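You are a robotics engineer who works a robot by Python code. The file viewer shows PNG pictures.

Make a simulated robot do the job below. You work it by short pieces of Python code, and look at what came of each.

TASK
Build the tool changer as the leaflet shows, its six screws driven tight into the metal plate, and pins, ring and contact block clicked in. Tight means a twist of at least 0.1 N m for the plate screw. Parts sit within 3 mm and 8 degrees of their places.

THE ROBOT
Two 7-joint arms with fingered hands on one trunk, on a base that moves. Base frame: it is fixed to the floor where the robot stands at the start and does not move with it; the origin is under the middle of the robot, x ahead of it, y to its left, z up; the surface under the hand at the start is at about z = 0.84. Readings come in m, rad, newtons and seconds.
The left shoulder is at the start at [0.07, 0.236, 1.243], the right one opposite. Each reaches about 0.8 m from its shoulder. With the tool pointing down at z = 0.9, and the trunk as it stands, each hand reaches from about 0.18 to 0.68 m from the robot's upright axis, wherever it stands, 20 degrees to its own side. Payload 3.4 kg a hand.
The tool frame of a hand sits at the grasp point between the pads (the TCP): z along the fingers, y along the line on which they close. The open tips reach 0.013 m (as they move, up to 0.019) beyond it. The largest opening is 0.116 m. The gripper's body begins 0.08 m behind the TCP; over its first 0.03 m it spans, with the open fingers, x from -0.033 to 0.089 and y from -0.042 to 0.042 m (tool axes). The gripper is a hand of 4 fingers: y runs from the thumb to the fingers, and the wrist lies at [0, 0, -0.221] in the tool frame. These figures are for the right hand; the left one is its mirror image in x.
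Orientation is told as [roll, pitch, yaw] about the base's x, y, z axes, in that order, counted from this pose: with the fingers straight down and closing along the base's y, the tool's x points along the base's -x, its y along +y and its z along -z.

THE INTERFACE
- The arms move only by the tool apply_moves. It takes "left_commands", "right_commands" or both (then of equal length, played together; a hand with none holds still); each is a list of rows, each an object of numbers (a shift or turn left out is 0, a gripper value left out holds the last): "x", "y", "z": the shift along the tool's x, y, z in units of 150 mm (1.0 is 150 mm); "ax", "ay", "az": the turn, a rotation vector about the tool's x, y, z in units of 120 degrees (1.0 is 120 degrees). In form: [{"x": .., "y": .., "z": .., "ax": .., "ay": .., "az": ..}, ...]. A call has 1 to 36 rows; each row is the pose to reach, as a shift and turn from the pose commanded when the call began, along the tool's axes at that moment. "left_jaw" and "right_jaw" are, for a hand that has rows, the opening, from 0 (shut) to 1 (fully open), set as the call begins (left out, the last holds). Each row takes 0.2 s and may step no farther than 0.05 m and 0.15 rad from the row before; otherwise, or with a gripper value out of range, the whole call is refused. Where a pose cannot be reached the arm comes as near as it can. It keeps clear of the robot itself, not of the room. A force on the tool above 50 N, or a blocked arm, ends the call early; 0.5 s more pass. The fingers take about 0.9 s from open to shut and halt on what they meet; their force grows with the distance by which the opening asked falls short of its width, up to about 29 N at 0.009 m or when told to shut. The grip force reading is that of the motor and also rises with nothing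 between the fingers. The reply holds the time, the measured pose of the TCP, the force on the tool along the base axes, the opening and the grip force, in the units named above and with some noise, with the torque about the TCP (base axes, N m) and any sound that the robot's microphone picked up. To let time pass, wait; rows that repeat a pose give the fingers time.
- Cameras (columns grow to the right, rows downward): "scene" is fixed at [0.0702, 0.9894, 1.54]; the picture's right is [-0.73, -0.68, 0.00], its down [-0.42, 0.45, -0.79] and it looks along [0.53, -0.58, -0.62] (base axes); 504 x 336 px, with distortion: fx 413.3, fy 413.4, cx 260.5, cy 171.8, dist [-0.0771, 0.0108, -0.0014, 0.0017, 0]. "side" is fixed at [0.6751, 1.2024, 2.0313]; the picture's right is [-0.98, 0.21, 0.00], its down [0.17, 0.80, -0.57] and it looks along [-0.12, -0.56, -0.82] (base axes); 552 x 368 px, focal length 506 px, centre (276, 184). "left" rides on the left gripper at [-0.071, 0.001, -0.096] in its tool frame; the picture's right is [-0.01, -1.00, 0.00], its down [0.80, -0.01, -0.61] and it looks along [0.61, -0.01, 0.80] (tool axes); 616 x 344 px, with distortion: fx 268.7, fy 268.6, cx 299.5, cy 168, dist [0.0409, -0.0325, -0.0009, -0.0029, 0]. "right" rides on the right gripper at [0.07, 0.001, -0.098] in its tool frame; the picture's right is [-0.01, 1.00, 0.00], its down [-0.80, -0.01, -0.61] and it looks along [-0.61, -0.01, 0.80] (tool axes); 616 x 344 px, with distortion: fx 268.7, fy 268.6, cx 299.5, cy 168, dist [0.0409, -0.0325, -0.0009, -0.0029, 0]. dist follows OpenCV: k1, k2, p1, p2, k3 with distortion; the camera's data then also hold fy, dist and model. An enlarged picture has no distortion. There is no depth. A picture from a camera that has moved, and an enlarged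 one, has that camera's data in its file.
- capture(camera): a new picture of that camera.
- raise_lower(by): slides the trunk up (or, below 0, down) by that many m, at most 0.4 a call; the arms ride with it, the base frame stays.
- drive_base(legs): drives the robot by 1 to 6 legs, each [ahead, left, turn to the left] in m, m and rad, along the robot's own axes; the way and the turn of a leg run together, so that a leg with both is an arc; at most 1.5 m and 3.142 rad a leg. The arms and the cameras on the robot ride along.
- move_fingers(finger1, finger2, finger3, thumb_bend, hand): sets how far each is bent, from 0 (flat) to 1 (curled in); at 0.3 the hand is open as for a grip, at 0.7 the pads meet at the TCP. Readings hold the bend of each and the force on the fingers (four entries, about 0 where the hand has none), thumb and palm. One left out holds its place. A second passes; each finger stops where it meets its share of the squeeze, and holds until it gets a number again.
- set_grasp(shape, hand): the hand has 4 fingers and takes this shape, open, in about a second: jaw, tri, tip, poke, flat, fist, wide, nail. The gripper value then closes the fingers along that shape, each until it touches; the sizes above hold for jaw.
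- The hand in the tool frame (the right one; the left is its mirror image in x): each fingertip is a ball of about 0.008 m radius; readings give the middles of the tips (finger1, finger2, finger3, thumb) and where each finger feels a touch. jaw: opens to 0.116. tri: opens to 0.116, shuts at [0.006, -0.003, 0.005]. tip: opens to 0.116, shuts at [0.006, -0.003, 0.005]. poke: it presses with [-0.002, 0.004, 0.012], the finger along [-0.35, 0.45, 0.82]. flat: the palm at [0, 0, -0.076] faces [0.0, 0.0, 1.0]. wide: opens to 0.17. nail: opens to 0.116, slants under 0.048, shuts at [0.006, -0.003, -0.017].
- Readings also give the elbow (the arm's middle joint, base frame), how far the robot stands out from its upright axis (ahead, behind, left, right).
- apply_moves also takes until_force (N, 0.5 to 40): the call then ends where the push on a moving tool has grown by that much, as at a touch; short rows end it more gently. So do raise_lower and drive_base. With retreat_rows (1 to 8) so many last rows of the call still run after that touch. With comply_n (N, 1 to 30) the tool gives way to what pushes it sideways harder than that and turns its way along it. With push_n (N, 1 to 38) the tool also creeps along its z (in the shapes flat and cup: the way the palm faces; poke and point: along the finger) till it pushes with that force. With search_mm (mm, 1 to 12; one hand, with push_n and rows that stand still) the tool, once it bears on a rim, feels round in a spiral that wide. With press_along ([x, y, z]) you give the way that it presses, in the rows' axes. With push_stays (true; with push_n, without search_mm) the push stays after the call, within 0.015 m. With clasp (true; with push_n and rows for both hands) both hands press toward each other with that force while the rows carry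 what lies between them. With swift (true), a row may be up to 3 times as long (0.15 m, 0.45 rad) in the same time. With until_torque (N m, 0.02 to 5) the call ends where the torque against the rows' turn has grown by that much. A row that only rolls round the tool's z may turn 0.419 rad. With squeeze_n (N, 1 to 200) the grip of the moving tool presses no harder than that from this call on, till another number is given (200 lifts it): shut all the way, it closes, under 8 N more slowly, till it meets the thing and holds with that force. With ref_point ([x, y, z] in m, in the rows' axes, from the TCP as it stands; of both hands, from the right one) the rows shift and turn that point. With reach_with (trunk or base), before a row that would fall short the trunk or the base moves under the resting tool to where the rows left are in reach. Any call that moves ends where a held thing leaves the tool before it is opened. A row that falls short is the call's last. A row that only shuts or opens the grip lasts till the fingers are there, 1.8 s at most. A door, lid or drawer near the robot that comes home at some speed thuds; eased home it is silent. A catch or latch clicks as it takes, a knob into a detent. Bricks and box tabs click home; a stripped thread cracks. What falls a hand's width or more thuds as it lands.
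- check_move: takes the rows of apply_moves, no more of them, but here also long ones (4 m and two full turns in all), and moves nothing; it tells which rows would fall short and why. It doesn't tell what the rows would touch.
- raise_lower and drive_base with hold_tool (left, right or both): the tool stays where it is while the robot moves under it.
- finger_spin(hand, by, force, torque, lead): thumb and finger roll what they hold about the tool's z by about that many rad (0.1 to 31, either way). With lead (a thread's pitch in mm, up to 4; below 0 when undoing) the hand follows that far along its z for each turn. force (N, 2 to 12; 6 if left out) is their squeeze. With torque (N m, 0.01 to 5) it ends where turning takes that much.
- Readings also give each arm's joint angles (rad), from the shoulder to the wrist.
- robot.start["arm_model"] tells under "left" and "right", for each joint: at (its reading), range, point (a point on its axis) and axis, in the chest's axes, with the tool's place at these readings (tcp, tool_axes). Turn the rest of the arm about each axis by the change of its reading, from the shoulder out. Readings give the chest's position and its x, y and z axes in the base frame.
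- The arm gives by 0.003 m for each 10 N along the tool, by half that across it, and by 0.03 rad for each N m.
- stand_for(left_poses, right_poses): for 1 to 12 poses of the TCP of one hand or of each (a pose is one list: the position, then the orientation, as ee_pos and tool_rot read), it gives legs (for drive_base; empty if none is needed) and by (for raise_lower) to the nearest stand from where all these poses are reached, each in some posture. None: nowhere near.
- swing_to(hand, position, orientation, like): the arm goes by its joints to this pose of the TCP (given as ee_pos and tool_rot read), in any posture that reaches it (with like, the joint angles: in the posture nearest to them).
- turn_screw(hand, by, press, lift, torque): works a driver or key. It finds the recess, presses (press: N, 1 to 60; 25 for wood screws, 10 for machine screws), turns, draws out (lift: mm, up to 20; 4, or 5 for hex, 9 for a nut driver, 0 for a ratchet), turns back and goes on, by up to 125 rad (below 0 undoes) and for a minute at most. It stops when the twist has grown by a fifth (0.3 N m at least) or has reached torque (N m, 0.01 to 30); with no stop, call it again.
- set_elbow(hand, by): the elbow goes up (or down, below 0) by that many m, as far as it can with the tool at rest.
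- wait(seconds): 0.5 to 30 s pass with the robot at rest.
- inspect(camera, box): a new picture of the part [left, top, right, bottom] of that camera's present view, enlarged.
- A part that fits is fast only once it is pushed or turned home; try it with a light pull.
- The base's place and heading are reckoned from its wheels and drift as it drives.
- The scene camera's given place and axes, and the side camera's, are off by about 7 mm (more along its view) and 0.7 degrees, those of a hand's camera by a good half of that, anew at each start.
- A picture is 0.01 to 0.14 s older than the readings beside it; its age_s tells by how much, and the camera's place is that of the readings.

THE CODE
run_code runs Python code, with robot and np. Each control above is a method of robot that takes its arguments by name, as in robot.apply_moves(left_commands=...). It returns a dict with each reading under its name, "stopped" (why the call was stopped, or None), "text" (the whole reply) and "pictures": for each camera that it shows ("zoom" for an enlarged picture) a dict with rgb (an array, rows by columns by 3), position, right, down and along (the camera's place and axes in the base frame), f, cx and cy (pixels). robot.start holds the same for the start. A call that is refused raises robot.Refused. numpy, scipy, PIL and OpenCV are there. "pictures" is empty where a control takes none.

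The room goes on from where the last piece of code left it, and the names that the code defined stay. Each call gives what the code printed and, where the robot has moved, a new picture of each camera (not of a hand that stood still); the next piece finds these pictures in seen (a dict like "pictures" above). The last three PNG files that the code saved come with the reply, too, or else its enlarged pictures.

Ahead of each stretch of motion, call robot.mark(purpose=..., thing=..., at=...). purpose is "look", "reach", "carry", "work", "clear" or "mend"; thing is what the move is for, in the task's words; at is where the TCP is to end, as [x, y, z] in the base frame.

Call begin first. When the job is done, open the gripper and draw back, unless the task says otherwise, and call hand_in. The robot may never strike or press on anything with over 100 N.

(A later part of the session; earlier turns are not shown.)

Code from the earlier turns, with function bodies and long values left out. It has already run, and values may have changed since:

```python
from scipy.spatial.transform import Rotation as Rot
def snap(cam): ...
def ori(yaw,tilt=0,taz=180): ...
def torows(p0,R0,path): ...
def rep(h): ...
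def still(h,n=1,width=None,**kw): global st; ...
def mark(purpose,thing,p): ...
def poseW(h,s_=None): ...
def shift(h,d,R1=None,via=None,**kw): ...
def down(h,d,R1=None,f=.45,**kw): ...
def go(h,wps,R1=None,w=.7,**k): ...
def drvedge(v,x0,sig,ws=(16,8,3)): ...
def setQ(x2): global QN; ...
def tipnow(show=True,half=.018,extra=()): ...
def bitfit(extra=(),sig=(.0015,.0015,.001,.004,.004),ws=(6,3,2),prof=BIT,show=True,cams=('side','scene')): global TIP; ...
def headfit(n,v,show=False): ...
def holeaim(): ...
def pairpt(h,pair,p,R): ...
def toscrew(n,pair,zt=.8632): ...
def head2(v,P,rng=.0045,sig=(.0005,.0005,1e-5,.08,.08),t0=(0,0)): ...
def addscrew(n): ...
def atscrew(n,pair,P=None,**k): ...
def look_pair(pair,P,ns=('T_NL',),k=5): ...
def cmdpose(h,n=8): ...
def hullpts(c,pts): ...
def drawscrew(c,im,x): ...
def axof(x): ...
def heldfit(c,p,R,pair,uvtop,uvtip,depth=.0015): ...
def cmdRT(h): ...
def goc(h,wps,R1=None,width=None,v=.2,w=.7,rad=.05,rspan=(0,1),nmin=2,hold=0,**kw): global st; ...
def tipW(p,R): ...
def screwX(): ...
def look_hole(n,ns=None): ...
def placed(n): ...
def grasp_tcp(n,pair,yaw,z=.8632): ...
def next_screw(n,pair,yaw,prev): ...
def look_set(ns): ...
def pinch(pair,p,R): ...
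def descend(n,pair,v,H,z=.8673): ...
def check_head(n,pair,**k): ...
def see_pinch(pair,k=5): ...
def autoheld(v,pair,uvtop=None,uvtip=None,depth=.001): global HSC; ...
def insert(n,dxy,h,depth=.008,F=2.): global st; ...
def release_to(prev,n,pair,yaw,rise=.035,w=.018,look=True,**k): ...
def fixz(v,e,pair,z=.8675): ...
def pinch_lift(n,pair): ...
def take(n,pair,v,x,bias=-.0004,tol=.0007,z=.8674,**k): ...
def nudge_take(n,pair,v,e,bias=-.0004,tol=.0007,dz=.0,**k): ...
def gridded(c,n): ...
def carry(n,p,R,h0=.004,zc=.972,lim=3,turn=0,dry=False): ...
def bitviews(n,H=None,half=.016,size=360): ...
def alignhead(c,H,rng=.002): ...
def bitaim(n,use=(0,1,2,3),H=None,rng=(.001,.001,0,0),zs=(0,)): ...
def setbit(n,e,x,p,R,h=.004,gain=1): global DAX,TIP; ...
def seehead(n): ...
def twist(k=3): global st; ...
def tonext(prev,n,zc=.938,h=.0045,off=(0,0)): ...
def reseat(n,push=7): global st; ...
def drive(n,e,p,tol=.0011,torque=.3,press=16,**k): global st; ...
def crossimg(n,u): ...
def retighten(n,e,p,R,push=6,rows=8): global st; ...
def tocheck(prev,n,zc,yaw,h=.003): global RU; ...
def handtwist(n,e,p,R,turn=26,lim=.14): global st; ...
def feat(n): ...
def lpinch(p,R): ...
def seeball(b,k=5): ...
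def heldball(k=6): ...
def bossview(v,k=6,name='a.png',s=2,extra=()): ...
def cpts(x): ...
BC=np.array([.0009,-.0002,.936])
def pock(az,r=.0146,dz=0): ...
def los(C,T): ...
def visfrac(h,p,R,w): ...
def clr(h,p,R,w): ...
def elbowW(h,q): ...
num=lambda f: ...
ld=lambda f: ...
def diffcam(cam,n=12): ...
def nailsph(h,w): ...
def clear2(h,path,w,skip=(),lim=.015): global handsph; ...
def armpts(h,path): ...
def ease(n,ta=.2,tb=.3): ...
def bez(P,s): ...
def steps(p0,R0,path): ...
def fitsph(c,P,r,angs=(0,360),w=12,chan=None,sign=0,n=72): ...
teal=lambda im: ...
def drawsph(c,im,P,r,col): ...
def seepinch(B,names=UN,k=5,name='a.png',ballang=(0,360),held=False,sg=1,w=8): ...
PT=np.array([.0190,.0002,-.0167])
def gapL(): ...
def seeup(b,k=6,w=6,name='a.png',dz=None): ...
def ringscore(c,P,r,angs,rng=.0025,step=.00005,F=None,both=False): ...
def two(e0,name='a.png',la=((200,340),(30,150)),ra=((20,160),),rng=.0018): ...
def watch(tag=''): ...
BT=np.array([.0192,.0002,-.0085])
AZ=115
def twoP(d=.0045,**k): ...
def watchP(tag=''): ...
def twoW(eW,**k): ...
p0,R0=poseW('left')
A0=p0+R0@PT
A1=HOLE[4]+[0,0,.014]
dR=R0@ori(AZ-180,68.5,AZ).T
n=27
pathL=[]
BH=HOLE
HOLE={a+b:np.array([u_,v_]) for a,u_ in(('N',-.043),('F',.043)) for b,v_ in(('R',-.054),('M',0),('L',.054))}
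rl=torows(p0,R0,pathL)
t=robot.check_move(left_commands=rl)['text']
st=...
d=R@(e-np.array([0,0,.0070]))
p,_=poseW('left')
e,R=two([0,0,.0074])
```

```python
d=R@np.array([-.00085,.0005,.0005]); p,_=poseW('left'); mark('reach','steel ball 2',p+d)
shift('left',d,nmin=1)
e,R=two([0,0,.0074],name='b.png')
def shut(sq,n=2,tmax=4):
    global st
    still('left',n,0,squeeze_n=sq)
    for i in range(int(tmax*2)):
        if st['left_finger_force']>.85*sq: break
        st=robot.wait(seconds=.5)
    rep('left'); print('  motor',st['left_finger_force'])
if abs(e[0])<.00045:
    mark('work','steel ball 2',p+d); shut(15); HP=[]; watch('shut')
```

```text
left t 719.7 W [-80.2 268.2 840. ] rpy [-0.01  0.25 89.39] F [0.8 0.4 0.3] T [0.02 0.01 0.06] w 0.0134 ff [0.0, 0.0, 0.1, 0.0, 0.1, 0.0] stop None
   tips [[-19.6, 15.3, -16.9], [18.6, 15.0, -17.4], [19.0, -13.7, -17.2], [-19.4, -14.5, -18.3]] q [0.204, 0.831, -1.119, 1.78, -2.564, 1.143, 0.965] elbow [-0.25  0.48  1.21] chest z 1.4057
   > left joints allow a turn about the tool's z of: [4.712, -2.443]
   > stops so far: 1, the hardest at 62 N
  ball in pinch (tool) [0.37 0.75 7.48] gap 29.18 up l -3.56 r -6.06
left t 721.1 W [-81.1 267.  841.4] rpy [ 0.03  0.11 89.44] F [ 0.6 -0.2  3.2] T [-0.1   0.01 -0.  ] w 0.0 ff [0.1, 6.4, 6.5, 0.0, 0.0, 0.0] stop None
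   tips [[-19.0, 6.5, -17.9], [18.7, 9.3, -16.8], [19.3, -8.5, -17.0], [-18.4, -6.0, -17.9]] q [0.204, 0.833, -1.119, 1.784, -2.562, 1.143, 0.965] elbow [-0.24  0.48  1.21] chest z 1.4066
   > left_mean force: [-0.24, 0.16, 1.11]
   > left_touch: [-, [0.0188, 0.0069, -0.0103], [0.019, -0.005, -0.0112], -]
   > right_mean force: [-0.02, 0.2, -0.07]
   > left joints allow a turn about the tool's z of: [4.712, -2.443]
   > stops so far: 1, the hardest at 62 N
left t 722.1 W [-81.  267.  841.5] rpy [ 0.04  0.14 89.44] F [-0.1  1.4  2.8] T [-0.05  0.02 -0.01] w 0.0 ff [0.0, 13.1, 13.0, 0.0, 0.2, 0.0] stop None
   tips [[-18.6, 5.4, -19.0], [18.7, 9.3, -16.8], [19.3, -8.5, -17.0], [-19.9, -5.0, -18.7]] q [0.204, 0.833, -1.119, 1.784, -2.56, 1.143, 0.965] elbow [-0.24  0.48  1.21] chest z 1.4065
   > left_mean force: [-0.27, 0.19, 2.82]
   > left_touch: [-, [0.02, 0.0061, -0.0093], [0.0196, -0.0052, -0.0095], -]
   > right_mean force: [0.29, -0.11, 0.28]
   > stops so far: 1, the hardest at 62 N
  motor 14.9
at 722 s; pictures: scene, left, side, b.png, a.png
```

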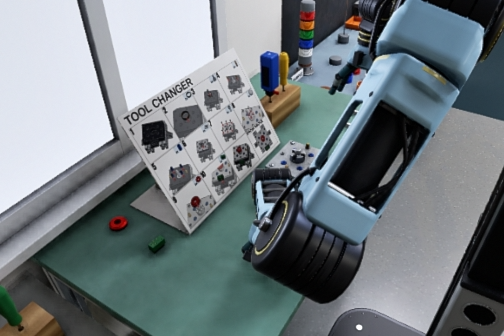

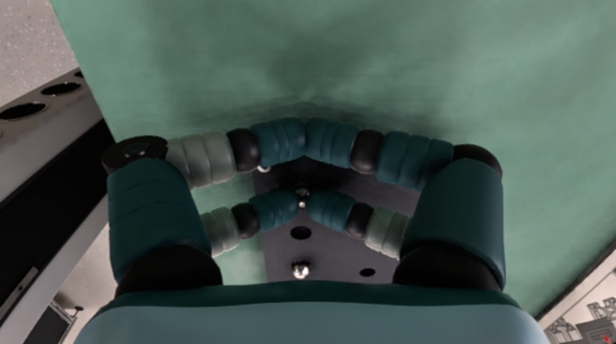

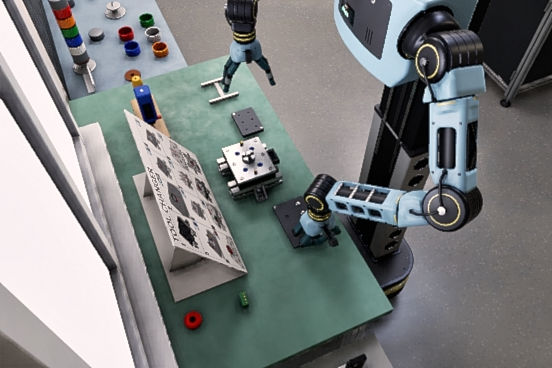

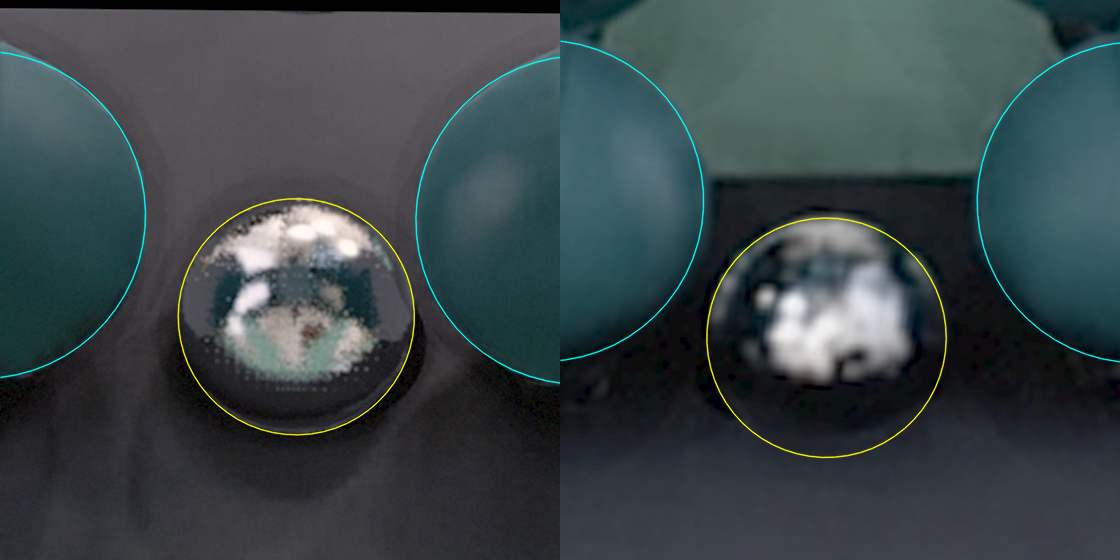

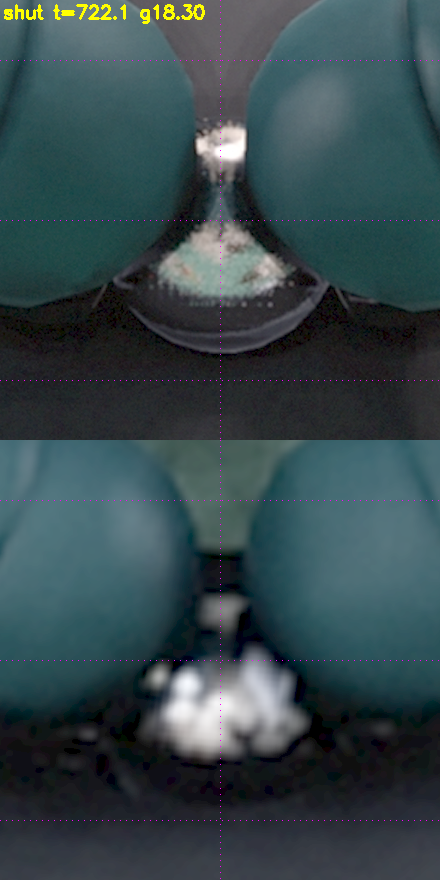

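```python
p,_=poseW('left'); mark('carry','steel ball 2',p+[0,0,.004])
shift('left',[0,0,.0055],nmin=4); print(st['left_finger_force']); watch('lift')
```

```text
left t 723.4 W [-80.6 267.8 846.3] rpy [-0.01  0.03 89.33] F [ 0.5  0.2 -1.4] T [0.   0.01 0.01] w 0.0 ff [0.1, 13.4, 13.3, 0.0, 0.0, 0.0] stop None
   tips [[-18.6, 5.4, -19.0], [19.4, 7.9, -17.1], [19.3, -8.5, -17.0], [-19.9, -5.0, -18.7]] q [0.204, 0.843, -1.115, 1.806, -2.559, 1.157, 0.972] elbow [-0.24  0.48  1.21] chest z 1.4065
   > left_touch: [-, [0.0199, 0.0069, -0.0092], [0.0201, -0.0055, -0.0089], -]
   > left joints allow a turn about the tool's z of: [4.712, -2.443]
   > stops so far: 1, the hardest at 62 N
15.2
at 723 s; pictures: scene, left, side, a.png
```

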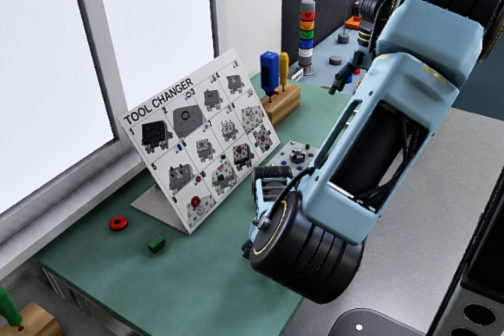

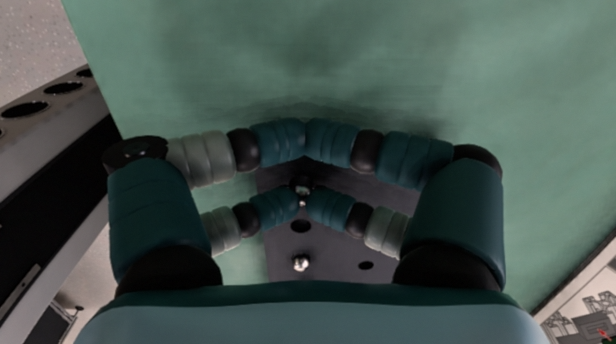

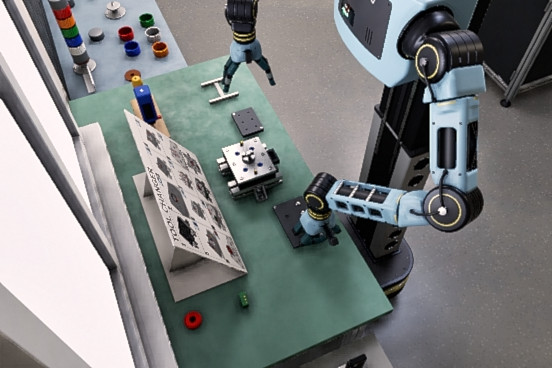

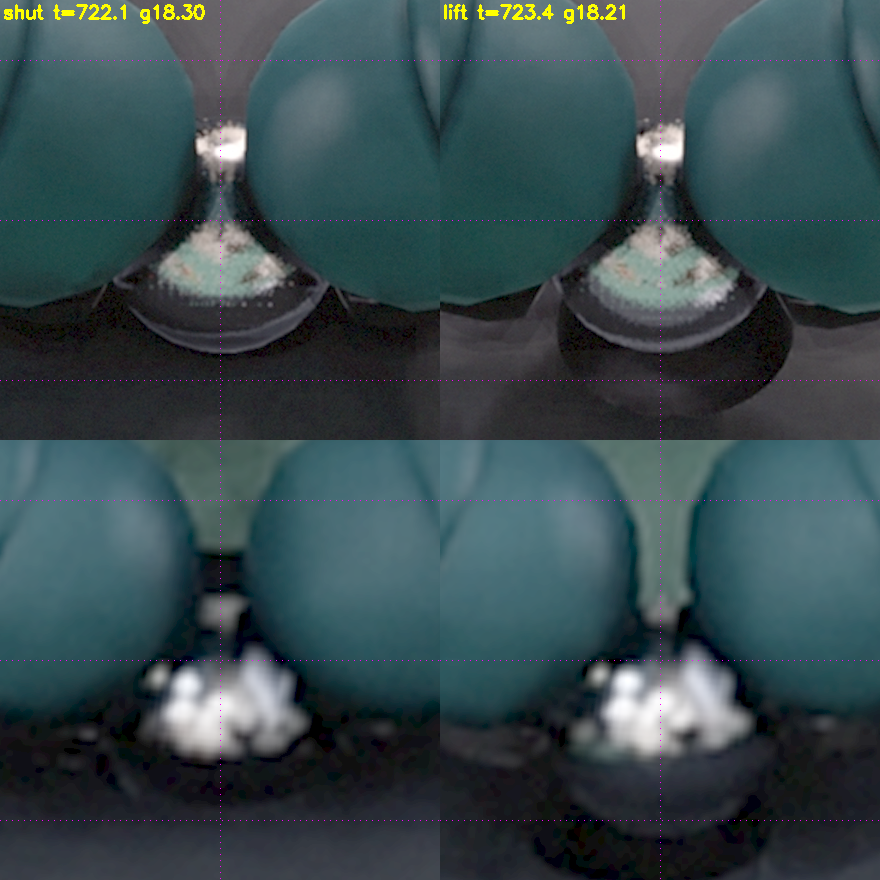

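```python
p,R=poseW('left'); mark('carry','steel ball 2',p+[0,-.015,-.0016])
path=[(p+np.array(x),R) for x in([0,-.001,0],[0,-.003,0],[0,-.006,0],[0,-.009,0],[0,-.012,0],[0,-.014,-.0003],[0,-.015,-.001],[0,-.015,-.0019],[0,-.015,-.0019],[0,-.015,-.0019])]
st=robot.apply_moves(left_commands=torows(p,R,path)); rep('left'); watch('set')
```

```text
left t 725.5 W [-80.8 252.5 845.5] rpy [-0.13  0.14 89.4 ] F [ 0.5 -0.4  0.9] T [-0.01  0.    0.03] w 0.0 ff [0.1, 13.5, 13.7, 0.0, 0.0, 0.0] stop None
   tips [[-18.6, 5.4, -19.0], [19.4, 7.9, -17.1], [19.3, -8.5, -17.0], [-19.9, -5.0, -18.7]] q [0.213, 0.801, -1.122, 1.796, -2.58, 1.182, 0.988] elbow [-0.24  0.48  1.2 ] chest z 1.4065
   > left_mean force: [0.16, -0.15, 0.82]
   > left_touch: [-, [0.0206, 0.0058, -0.0087], [0.02, -0.0054, -0.009], -]
   > right_mean force: [-0.13, -0.41, 0.03]
   > left joints allow a turn about the tool's z of: [4.712, -2.443]
   > stops so far: 1, the hardest at 62 N
at 726 s; pictures: scene, left, side, a.png
```

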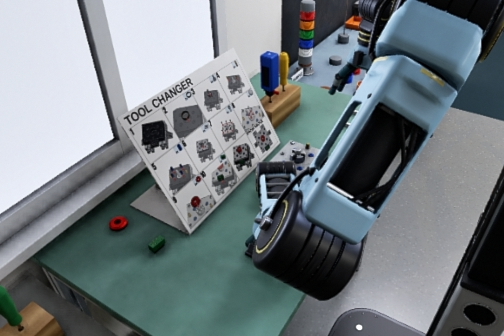

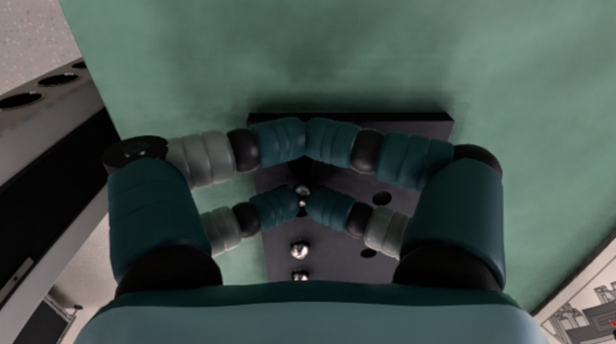

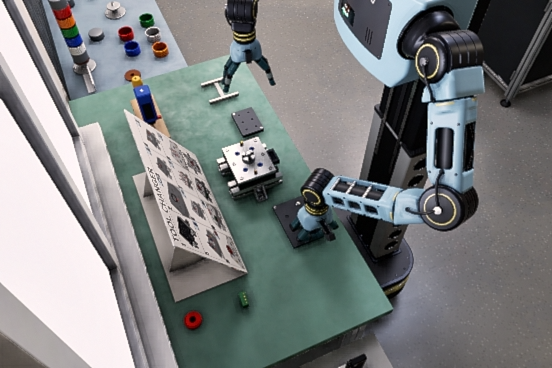

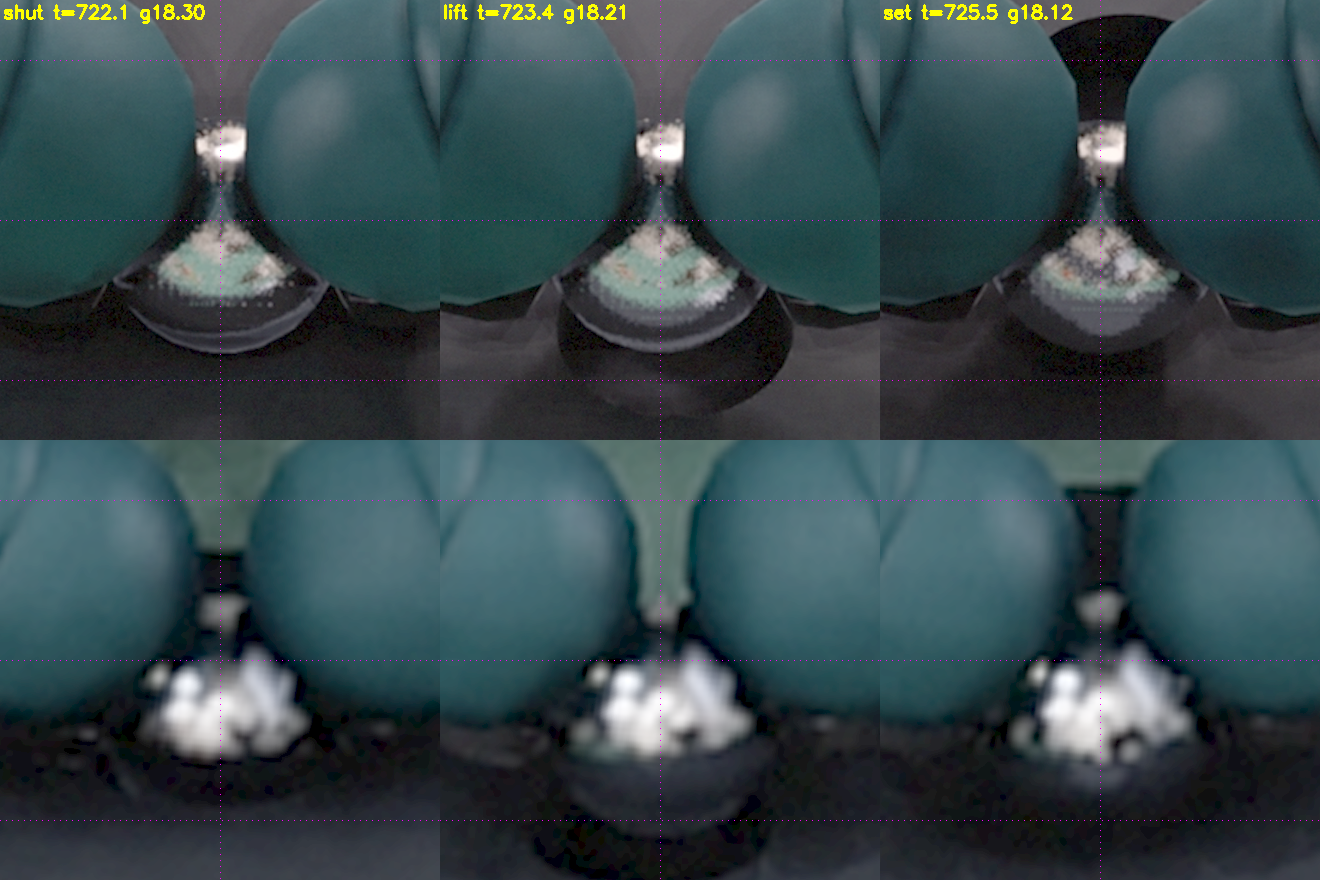

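```python
print(poseW('left'))
print(BH, BC, PT, BT)
print(st.keys() if hasattr(st,'keys') else type(st))
```

```text
(array([-0.0808,  0.2525,  0.8455]), array([[-0.0104, -0.9999,  0.0022],
       [-0.9999,  0.0104, -0.0024],
       [ 0.0024, -0.0022, -1.    ]]))
{1: array([-0.0821,  0.1523,  0.851 ]), 2: array([-0.0821,  0.1843,  0.851 ]), 3: array([-0.0821,  0.2163,  0.851 ]), 4: array([-0.0821,  0.2483,  0.851 ])} [ 0.0009 -0.0002  0.936 ] [ 0.019   0.0002 -0.0167] [ 0.0192  0.0002 -0.0085]
dict_keys(['stopped', 'text', 't', 'left_ee_pos', 'left_tool_rot', 'left_force', 'left_mean force', 'left_wrist_torque', 'left_gripper_width', 'left_finger_force', 'left_shape', 'left_bend', 'left_finger forces', 'left_fingertips', 'left_touch', 'left_joint angles', 'left_elbow', 'right_ee_pos', 'right_tool_rot', 'right_force', 'right_mean force', 'right_wrist_torque', 'right_gripper_width', 'right_finger_force', 'right_shape', 'right_bend', 'right_finger forces', 'right_fingertips', 'right_joint angles', 'right_elbow', "left joints allow a turn about the tool's z of", 'trunk travel left (down, up)', 'robot x, y, heading', 'stands out', 'chest position', 'chest axes', 'stops so far', 'pictures'])
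at 726 s; pictures: none, as the robot has not moved
```

```python
p,R=poseW('left'); tgt=p+R@np.array([.0011,0,0]); tgt[2]=.8418
mark('mend','steel ball 2',tgt)
go('left',[tgt],None,width=.0135,v=.01,nmin=3)
print(gapL())
e,R=two([0,0,.0042])
```

```text
left t 727.5 W [-80.4 250.2 840.8] rpy [-0.03  0.19 89.46] F [-0.7 -0.8 -0.7] T [ 0.01 -0.01  0.04] w 0.0133 ff [0.0, 0.1, 0.0, 0.0, 0.0, 0.1] stop None
   tips [[-18.8, 14.9, -17.4], [19.1, 14.5, -17.4], [19.2, -15.1, -17.2], [-19.2, -15.2, -16.6]] q [0.211, 0.785, -1.127, 1.773, -2.587, 1.173, 0.986] elbow [-0.24  0.47  1.2 ] chest z 1.4065
   > left joints allow a turn about the tool's z of: [4.712, -2.443]
   > stops so far: 1, the hardest at 62 N
29.6
  ball in pinch (tool) [-0.97  0.4   3.97] gap 29.74 up l -2.49 r -2.69
at 728 s; pictures: scene, left, side, a.png
```

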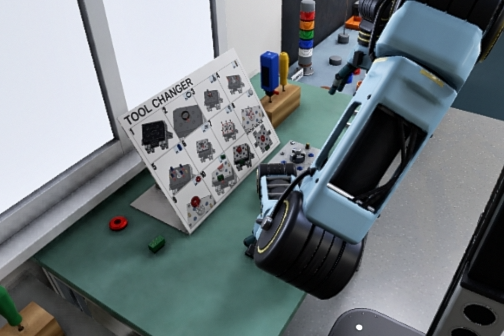

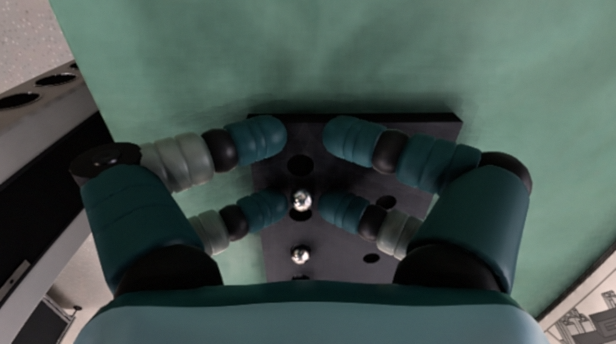

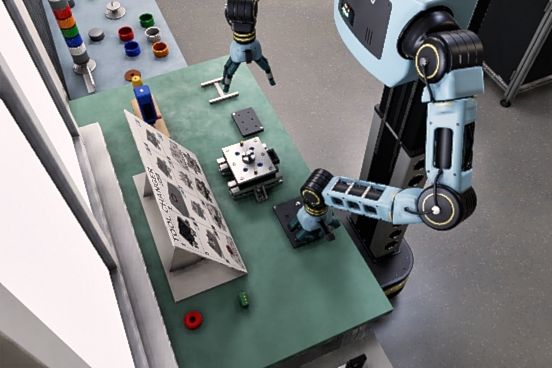

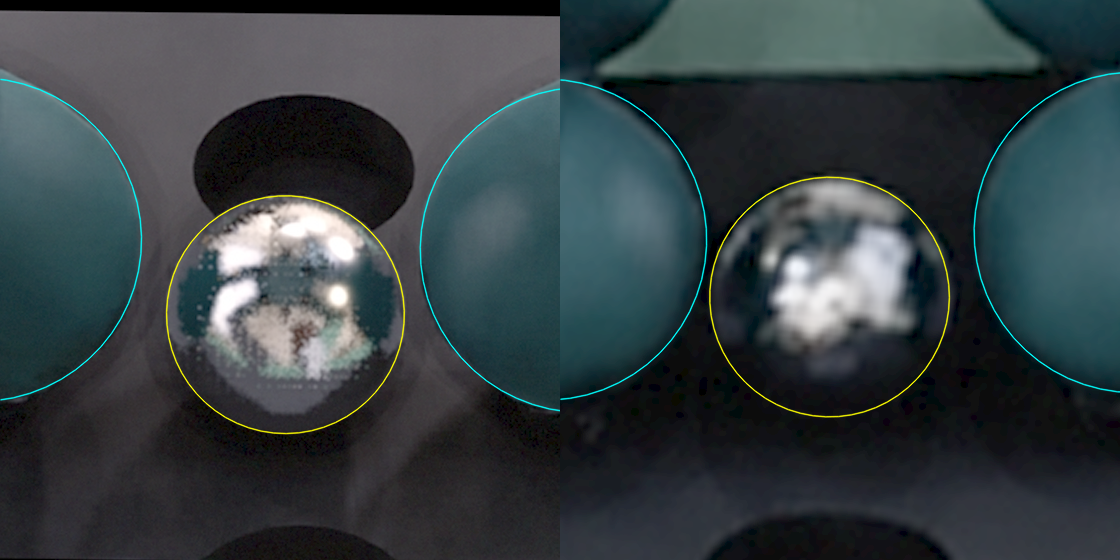

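```python
st=robot.apply_moves(left_commands=[dict(x=-.0005/.15),dict(x=-.0009/.15)]); rep('left')
e,R=two([0,0,.004])
```

```text
left t 728.0 W [-80.4 251.3 842.1] rpy [-0.1   0.13 89.38] F [-0.2  0.3 -0. ] T [ 0.02 -0.   -0.04] w 0.0133 ff [0.0, 0.1, 0.0, 0.1, 0.0, 0.1] stop None
   tips [[-18.8, 14.9, -17.4], [19.1, 14.5, -17.4], [19.2, -15.1, -17.2], [-19.2, -15.2, -16.6]] q [0.211, 0.787, -1.127, 1.773, -2.587, 1.171, 0.986] elbow [-0.24  0.47  1.2 ] chest z 1.4065
   > left joints allow a turn about the tool's z of: [4.712, -2.443]
   > stops so far: 1, the hardest at 62 N
  ball in pinch (tool) [-0.1   0.62  3.81] gap 29.74 up l -1.97 r -2.94
at 728 s; pictures: scene, side, a.png
```

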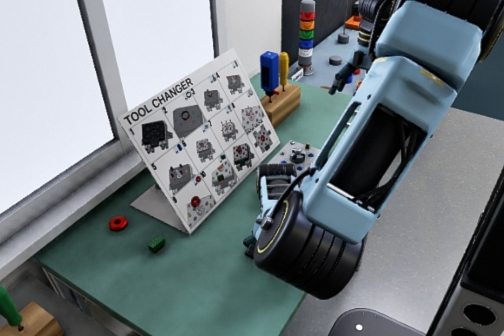

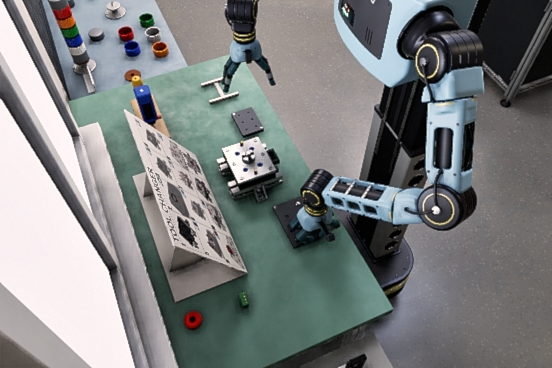

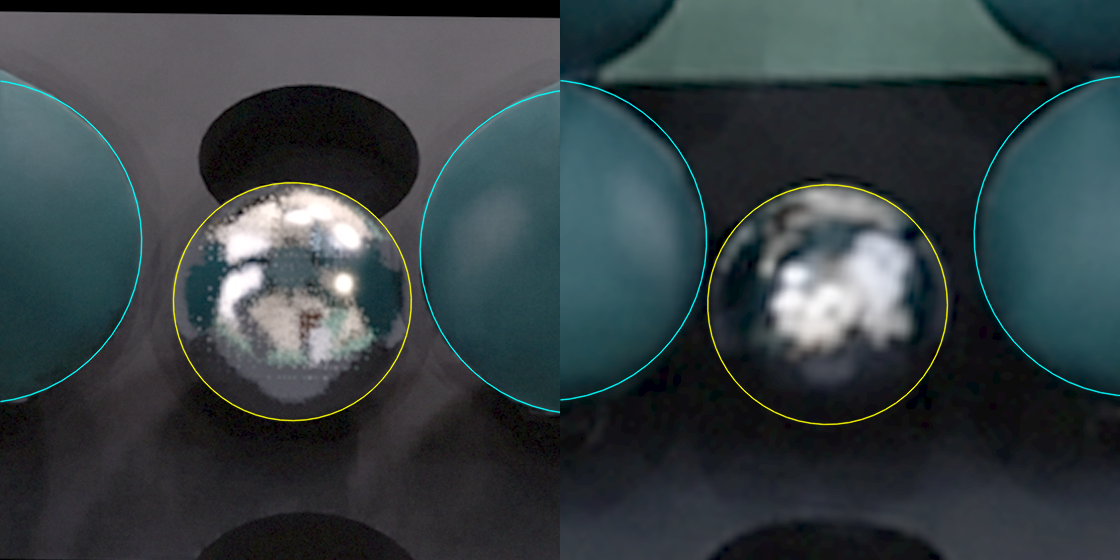

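```python
shut(5); print(gapL())
e,R=two([0,0,.004])
```

```text
left t 729.4 W [-80.4 251.3 842.2] rpy [-0.1   0.16 89.37] F [-0.5  0.1  1.3] T [0.01 0.05 0.02] w 0.0015 ff [0.0, 5.4, 5.4, 0.0, 0.0, 0.0] stop None
   tips [[-18.5, 6.2, -18.8], [18.8, 10.5, -17.3], [18.7, -11.3, -16.4], [-19.4, -6.3, -19.2]] q [0.211, 0.787, -1.127, 1.773, -2.587, 1.171, 0.986] elbow [-0.24  0.47  1.2 ] chest z 1.4065
   > left_mean force: [0.16, 0.23, 0.53]
   > left_touch: [-, [0.0174, 0.0054, -0.0151], [0.0182, -0.0051, -0.0167], -]
   > right_mean force: [-0.04, 0.08, 0.15]
   > left joints allow a turn about the tool's z of: [4.712, -2.443]
   > stops so far: 1, the hardest at 62 N
left t 729.4 W [-80.4 251.3 842.2] rpy [-0.1   0.16 89.37] F [-0.5  0.1  1.3] T [0.01 0.05 0.02] w 0.0015 ff [0.0, 5.4, 5.4, 0.0, 0.0, 0.0] stop None
   tips [[-18.5, 6.2, -18.8], [18.8, 10.5, -17.3], [18.7, -11.3, -16.4], [-19.4, -6.3, -19.2]] q [0.211, 0.787, -1.127, 1.773, -2.587, 1.171, 0.986] elbow [-0.24  0.47  1.2 ] chest z 1.4065
   > left_mean force: [0.16, 0.23, 0.53]
   > left_touch: [-, [0.0174, 0.0054, -0.0151], [0.0182, -0.0051, -0.0167], -]
   > right_mean force: [-0.04, 0.08, 0.15]
   > left joints allow a turn about the tool's z of: [4.712, -2.443]
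   > stops so far: 1, the hardest at 62 N
  motor 5.0
21.8
  ball in pinch (tool) [-0.58  0.97  3.92] gap 22.96 up l -2.25 r -2.85
at 729 s; pictures: scene, left, side, a.png
```

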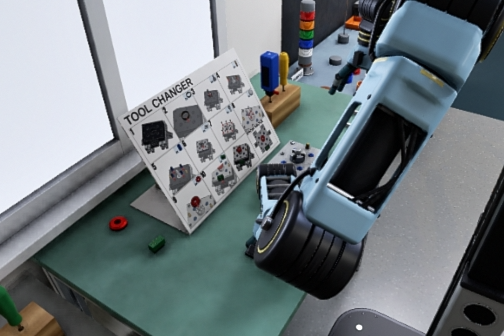

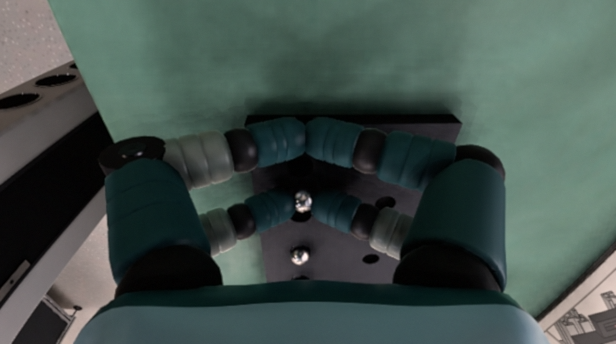

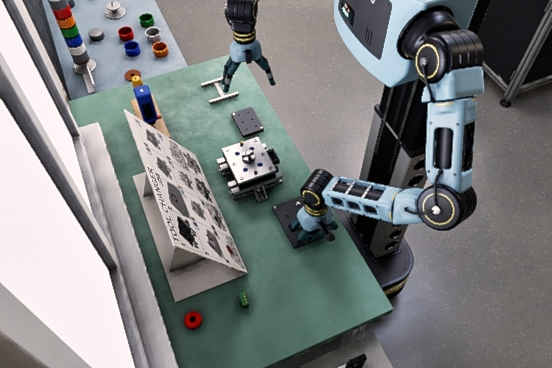

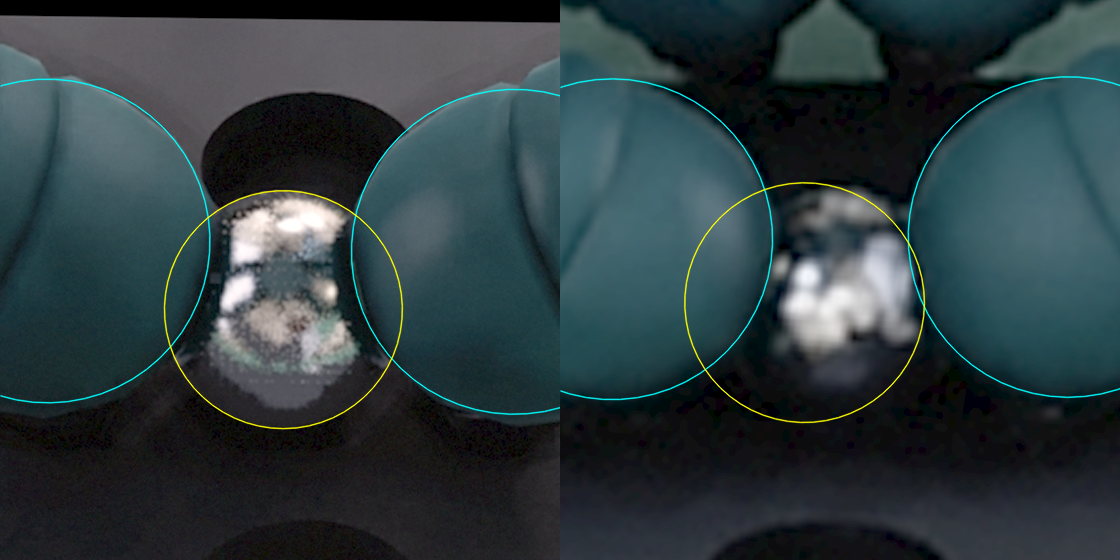

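```python
HP=[]; watch('shut')
p,R=poseW('left'); mark('carry','steel ball 2',p+np.array([0,0,.006]))
st=robot.apply_moves(left_commands=[dict(z=-z/.15) for z in (.001,.003,.005,.006)]); rep('left'); print(gapL())
watch('lift6')
e,R=two([0,0,.004],name='b.png')
```

```text
left t 730.5 W [-79.8 252.6 845.9] rpy [-0.04  0.05 89.44] F [-0.3 -0.4 -0.1] T [0.02 0.02 0.  ] w 0.0011 ff [0.0, 5.1, 5.2, 0.1, 0.1, 0.0] stop None
   tips [[-18.5, 6.2, -18.8], [18.8, 10.5, -17.3], [18.7, -11.3, -16.4], [-19.4, -6.3, -19.2]] q [0.211, 0.799, -1.122, 1.798, -2.581, 1.183, 0.99] elbow [-0.24  0.47  1.2 ] chest z 1.4065
   > left_touch: [-, [0.0181, 0.0065, -0.0147], [0.0175, -0.0059, -0.0147], -]
   > left joints allow a turn about the tool's z of: [4.712, -2.443]
   > stops so far: 1, the hardest at 62 N
21.8
  ball in pinch (tool) [-0.88  1.65  4.05] gap 22.94 up l -2.50 r -2.83
at 730 s; pictures: scene, left, side, a.png, b.png
```

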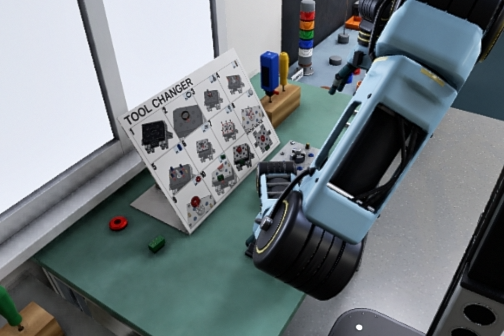

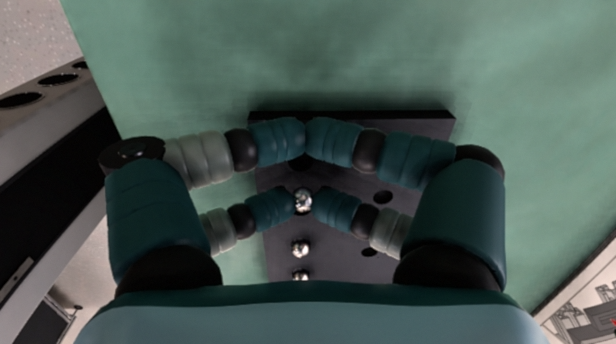

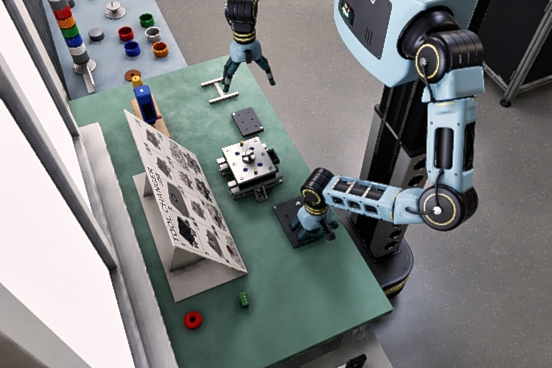

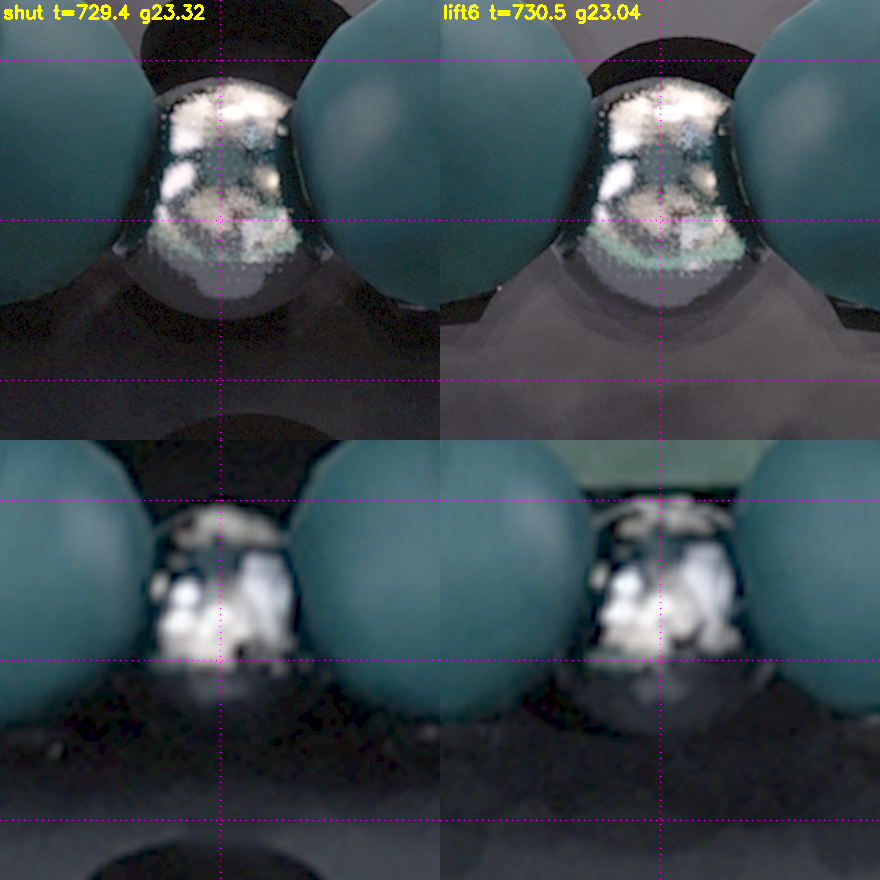

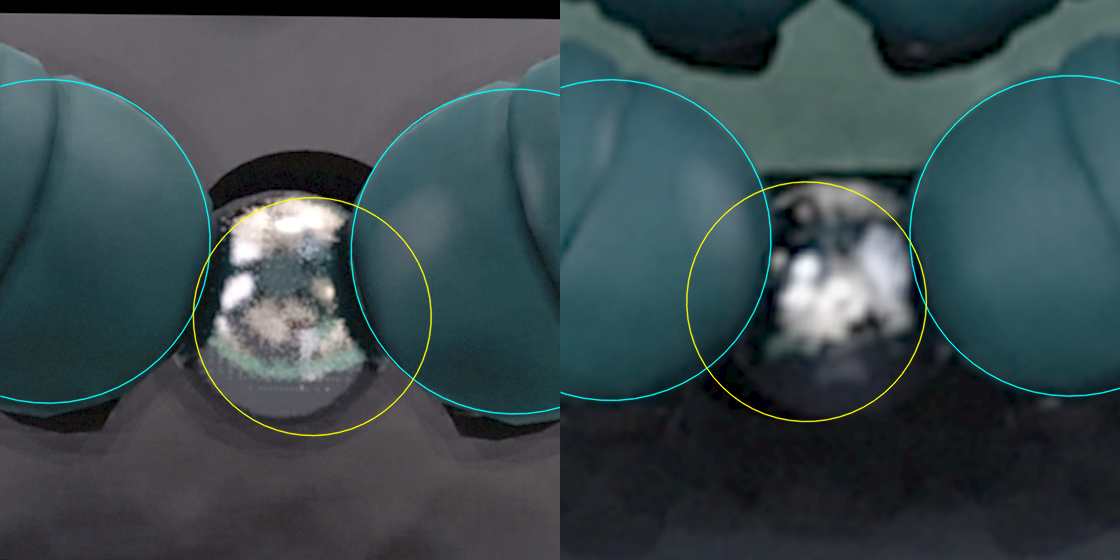

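```python
BT2=np.array([.0188,-.0003,-.0128])
p,R=poseW('left'); tgt=p+np.array([.004,-.012,.045])
mark('carry','steel ball 2',pock(90)+np.array([0,.019,-.005]))
go('left',[p+np.array([0,0,.02]),tgt],None,v=.04)
watch('lift50')
```

```text
left t 732.6 W [-76.1 240.1 892.4] rpy [-0.03  0.16 89.36] F [-0.6  0.5  0.6] T [0. 0. 0.] w 0.0011 ff [0.0, 5.2, 5.1, 0.1, 0.0, 0.0] stop None
   tips [[-18.5, 6.2, -18.8], [18.8, 10.5, -17.3], [18.7, -11.3, -16.4], [-19.4, -6.3, -19.2]] q [0.239, 0.838, -1.093, 1.953, -2.548, 1.314, 1.031] elbow [-0.24  0.48  1.22] chest z 1.4065
   > left_touch: [-, [0.0185, 0.0059, -0.0153], [0.0182, -0.0068, -0.015], -]
   > left joints allow a turn about the tool's z of: [4.712, -2.443]
   > stops so far: 1, the hardest at 62 N
at 733 s; pictures: scene, left, side, a.png
```

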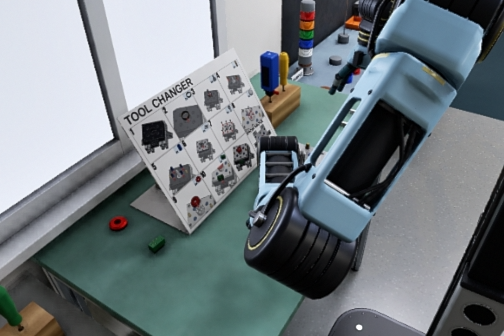

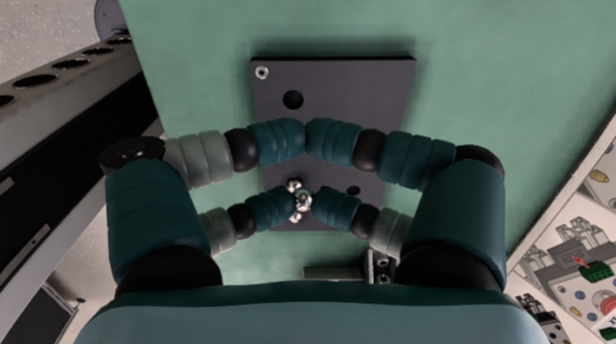

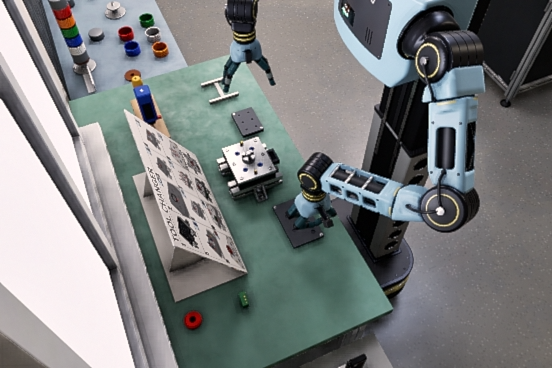

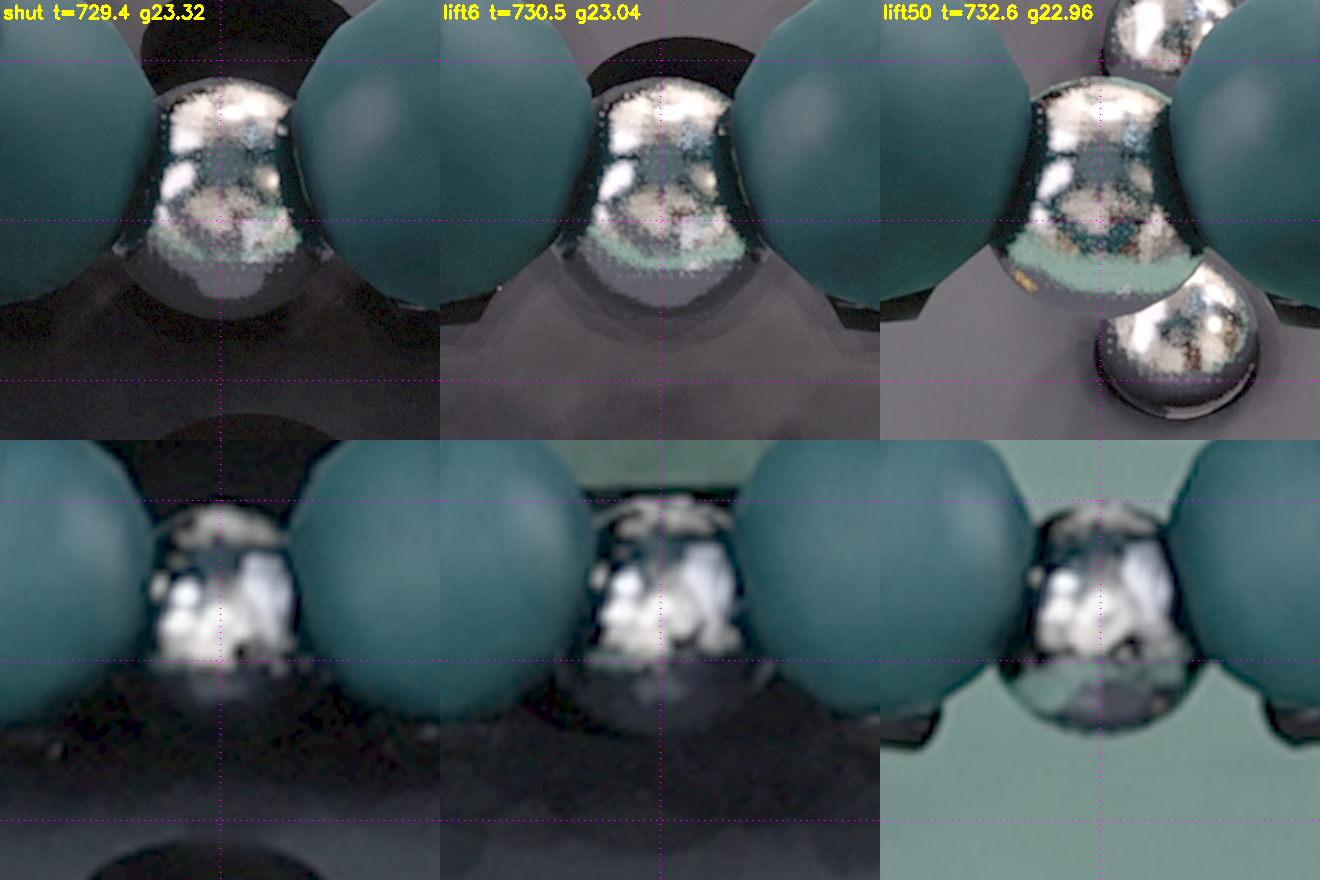

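```python
p,R=poseW('left'); R1=ori(89.5,0,0)
Bt=pock(270,.016); Bt[2]=.960; tgt=Bt-R1@BT2
mark('carry','steel ball 2',tgt)
w1=np.array([-.055,.165,.957]); w2=tgt+np.array([0,.012,.009])
print(tgt,w1,w2)
go('left',[w1,w2,tgt],R1,v=.06)
watch('hover')
vr=snap('right'); vl=snap('left'); bossview(vr,extra=[Bt],name='b.png')
```

```text
[0.0006 0.0026 0.9472] [-0.055  0.165  0.957] [0.0006 0.0146 0.9562]
left t 738.1 W [ -0.2   2.7 946.9] rpy [-0.15  0.28 89.84] F [-0.2  0.5 -0.4] T [ 0.02 -0.    0.  ] w 0.0012 ff [0.0, 4.9, 4.9, 0.0, 0.1, 0.1] stop None
   tips [[-18.5, 6.2, -18.8], [18.8, 10.5, -17.3], [18.7, -11.3, -16.4], [-19.4, -6.3, -19.2]] q [0.635, 0.047, -1.243, 1.388, -2.531, 1.571, 1.183] elbow [-0.13  0.28  1.19] chest z 1.4073
   > left_touch: [-, [0.0177, 0.0059, -0.0148], [0.0185, -0.0046, -0.0158], -]
   > left joints allow a turn about the tool's z of: [4.538, -1.92]
   > stops so far: 1, the hardest at 62 N
at 738 s; pictures: scene, left, side, a.png, b.png
```

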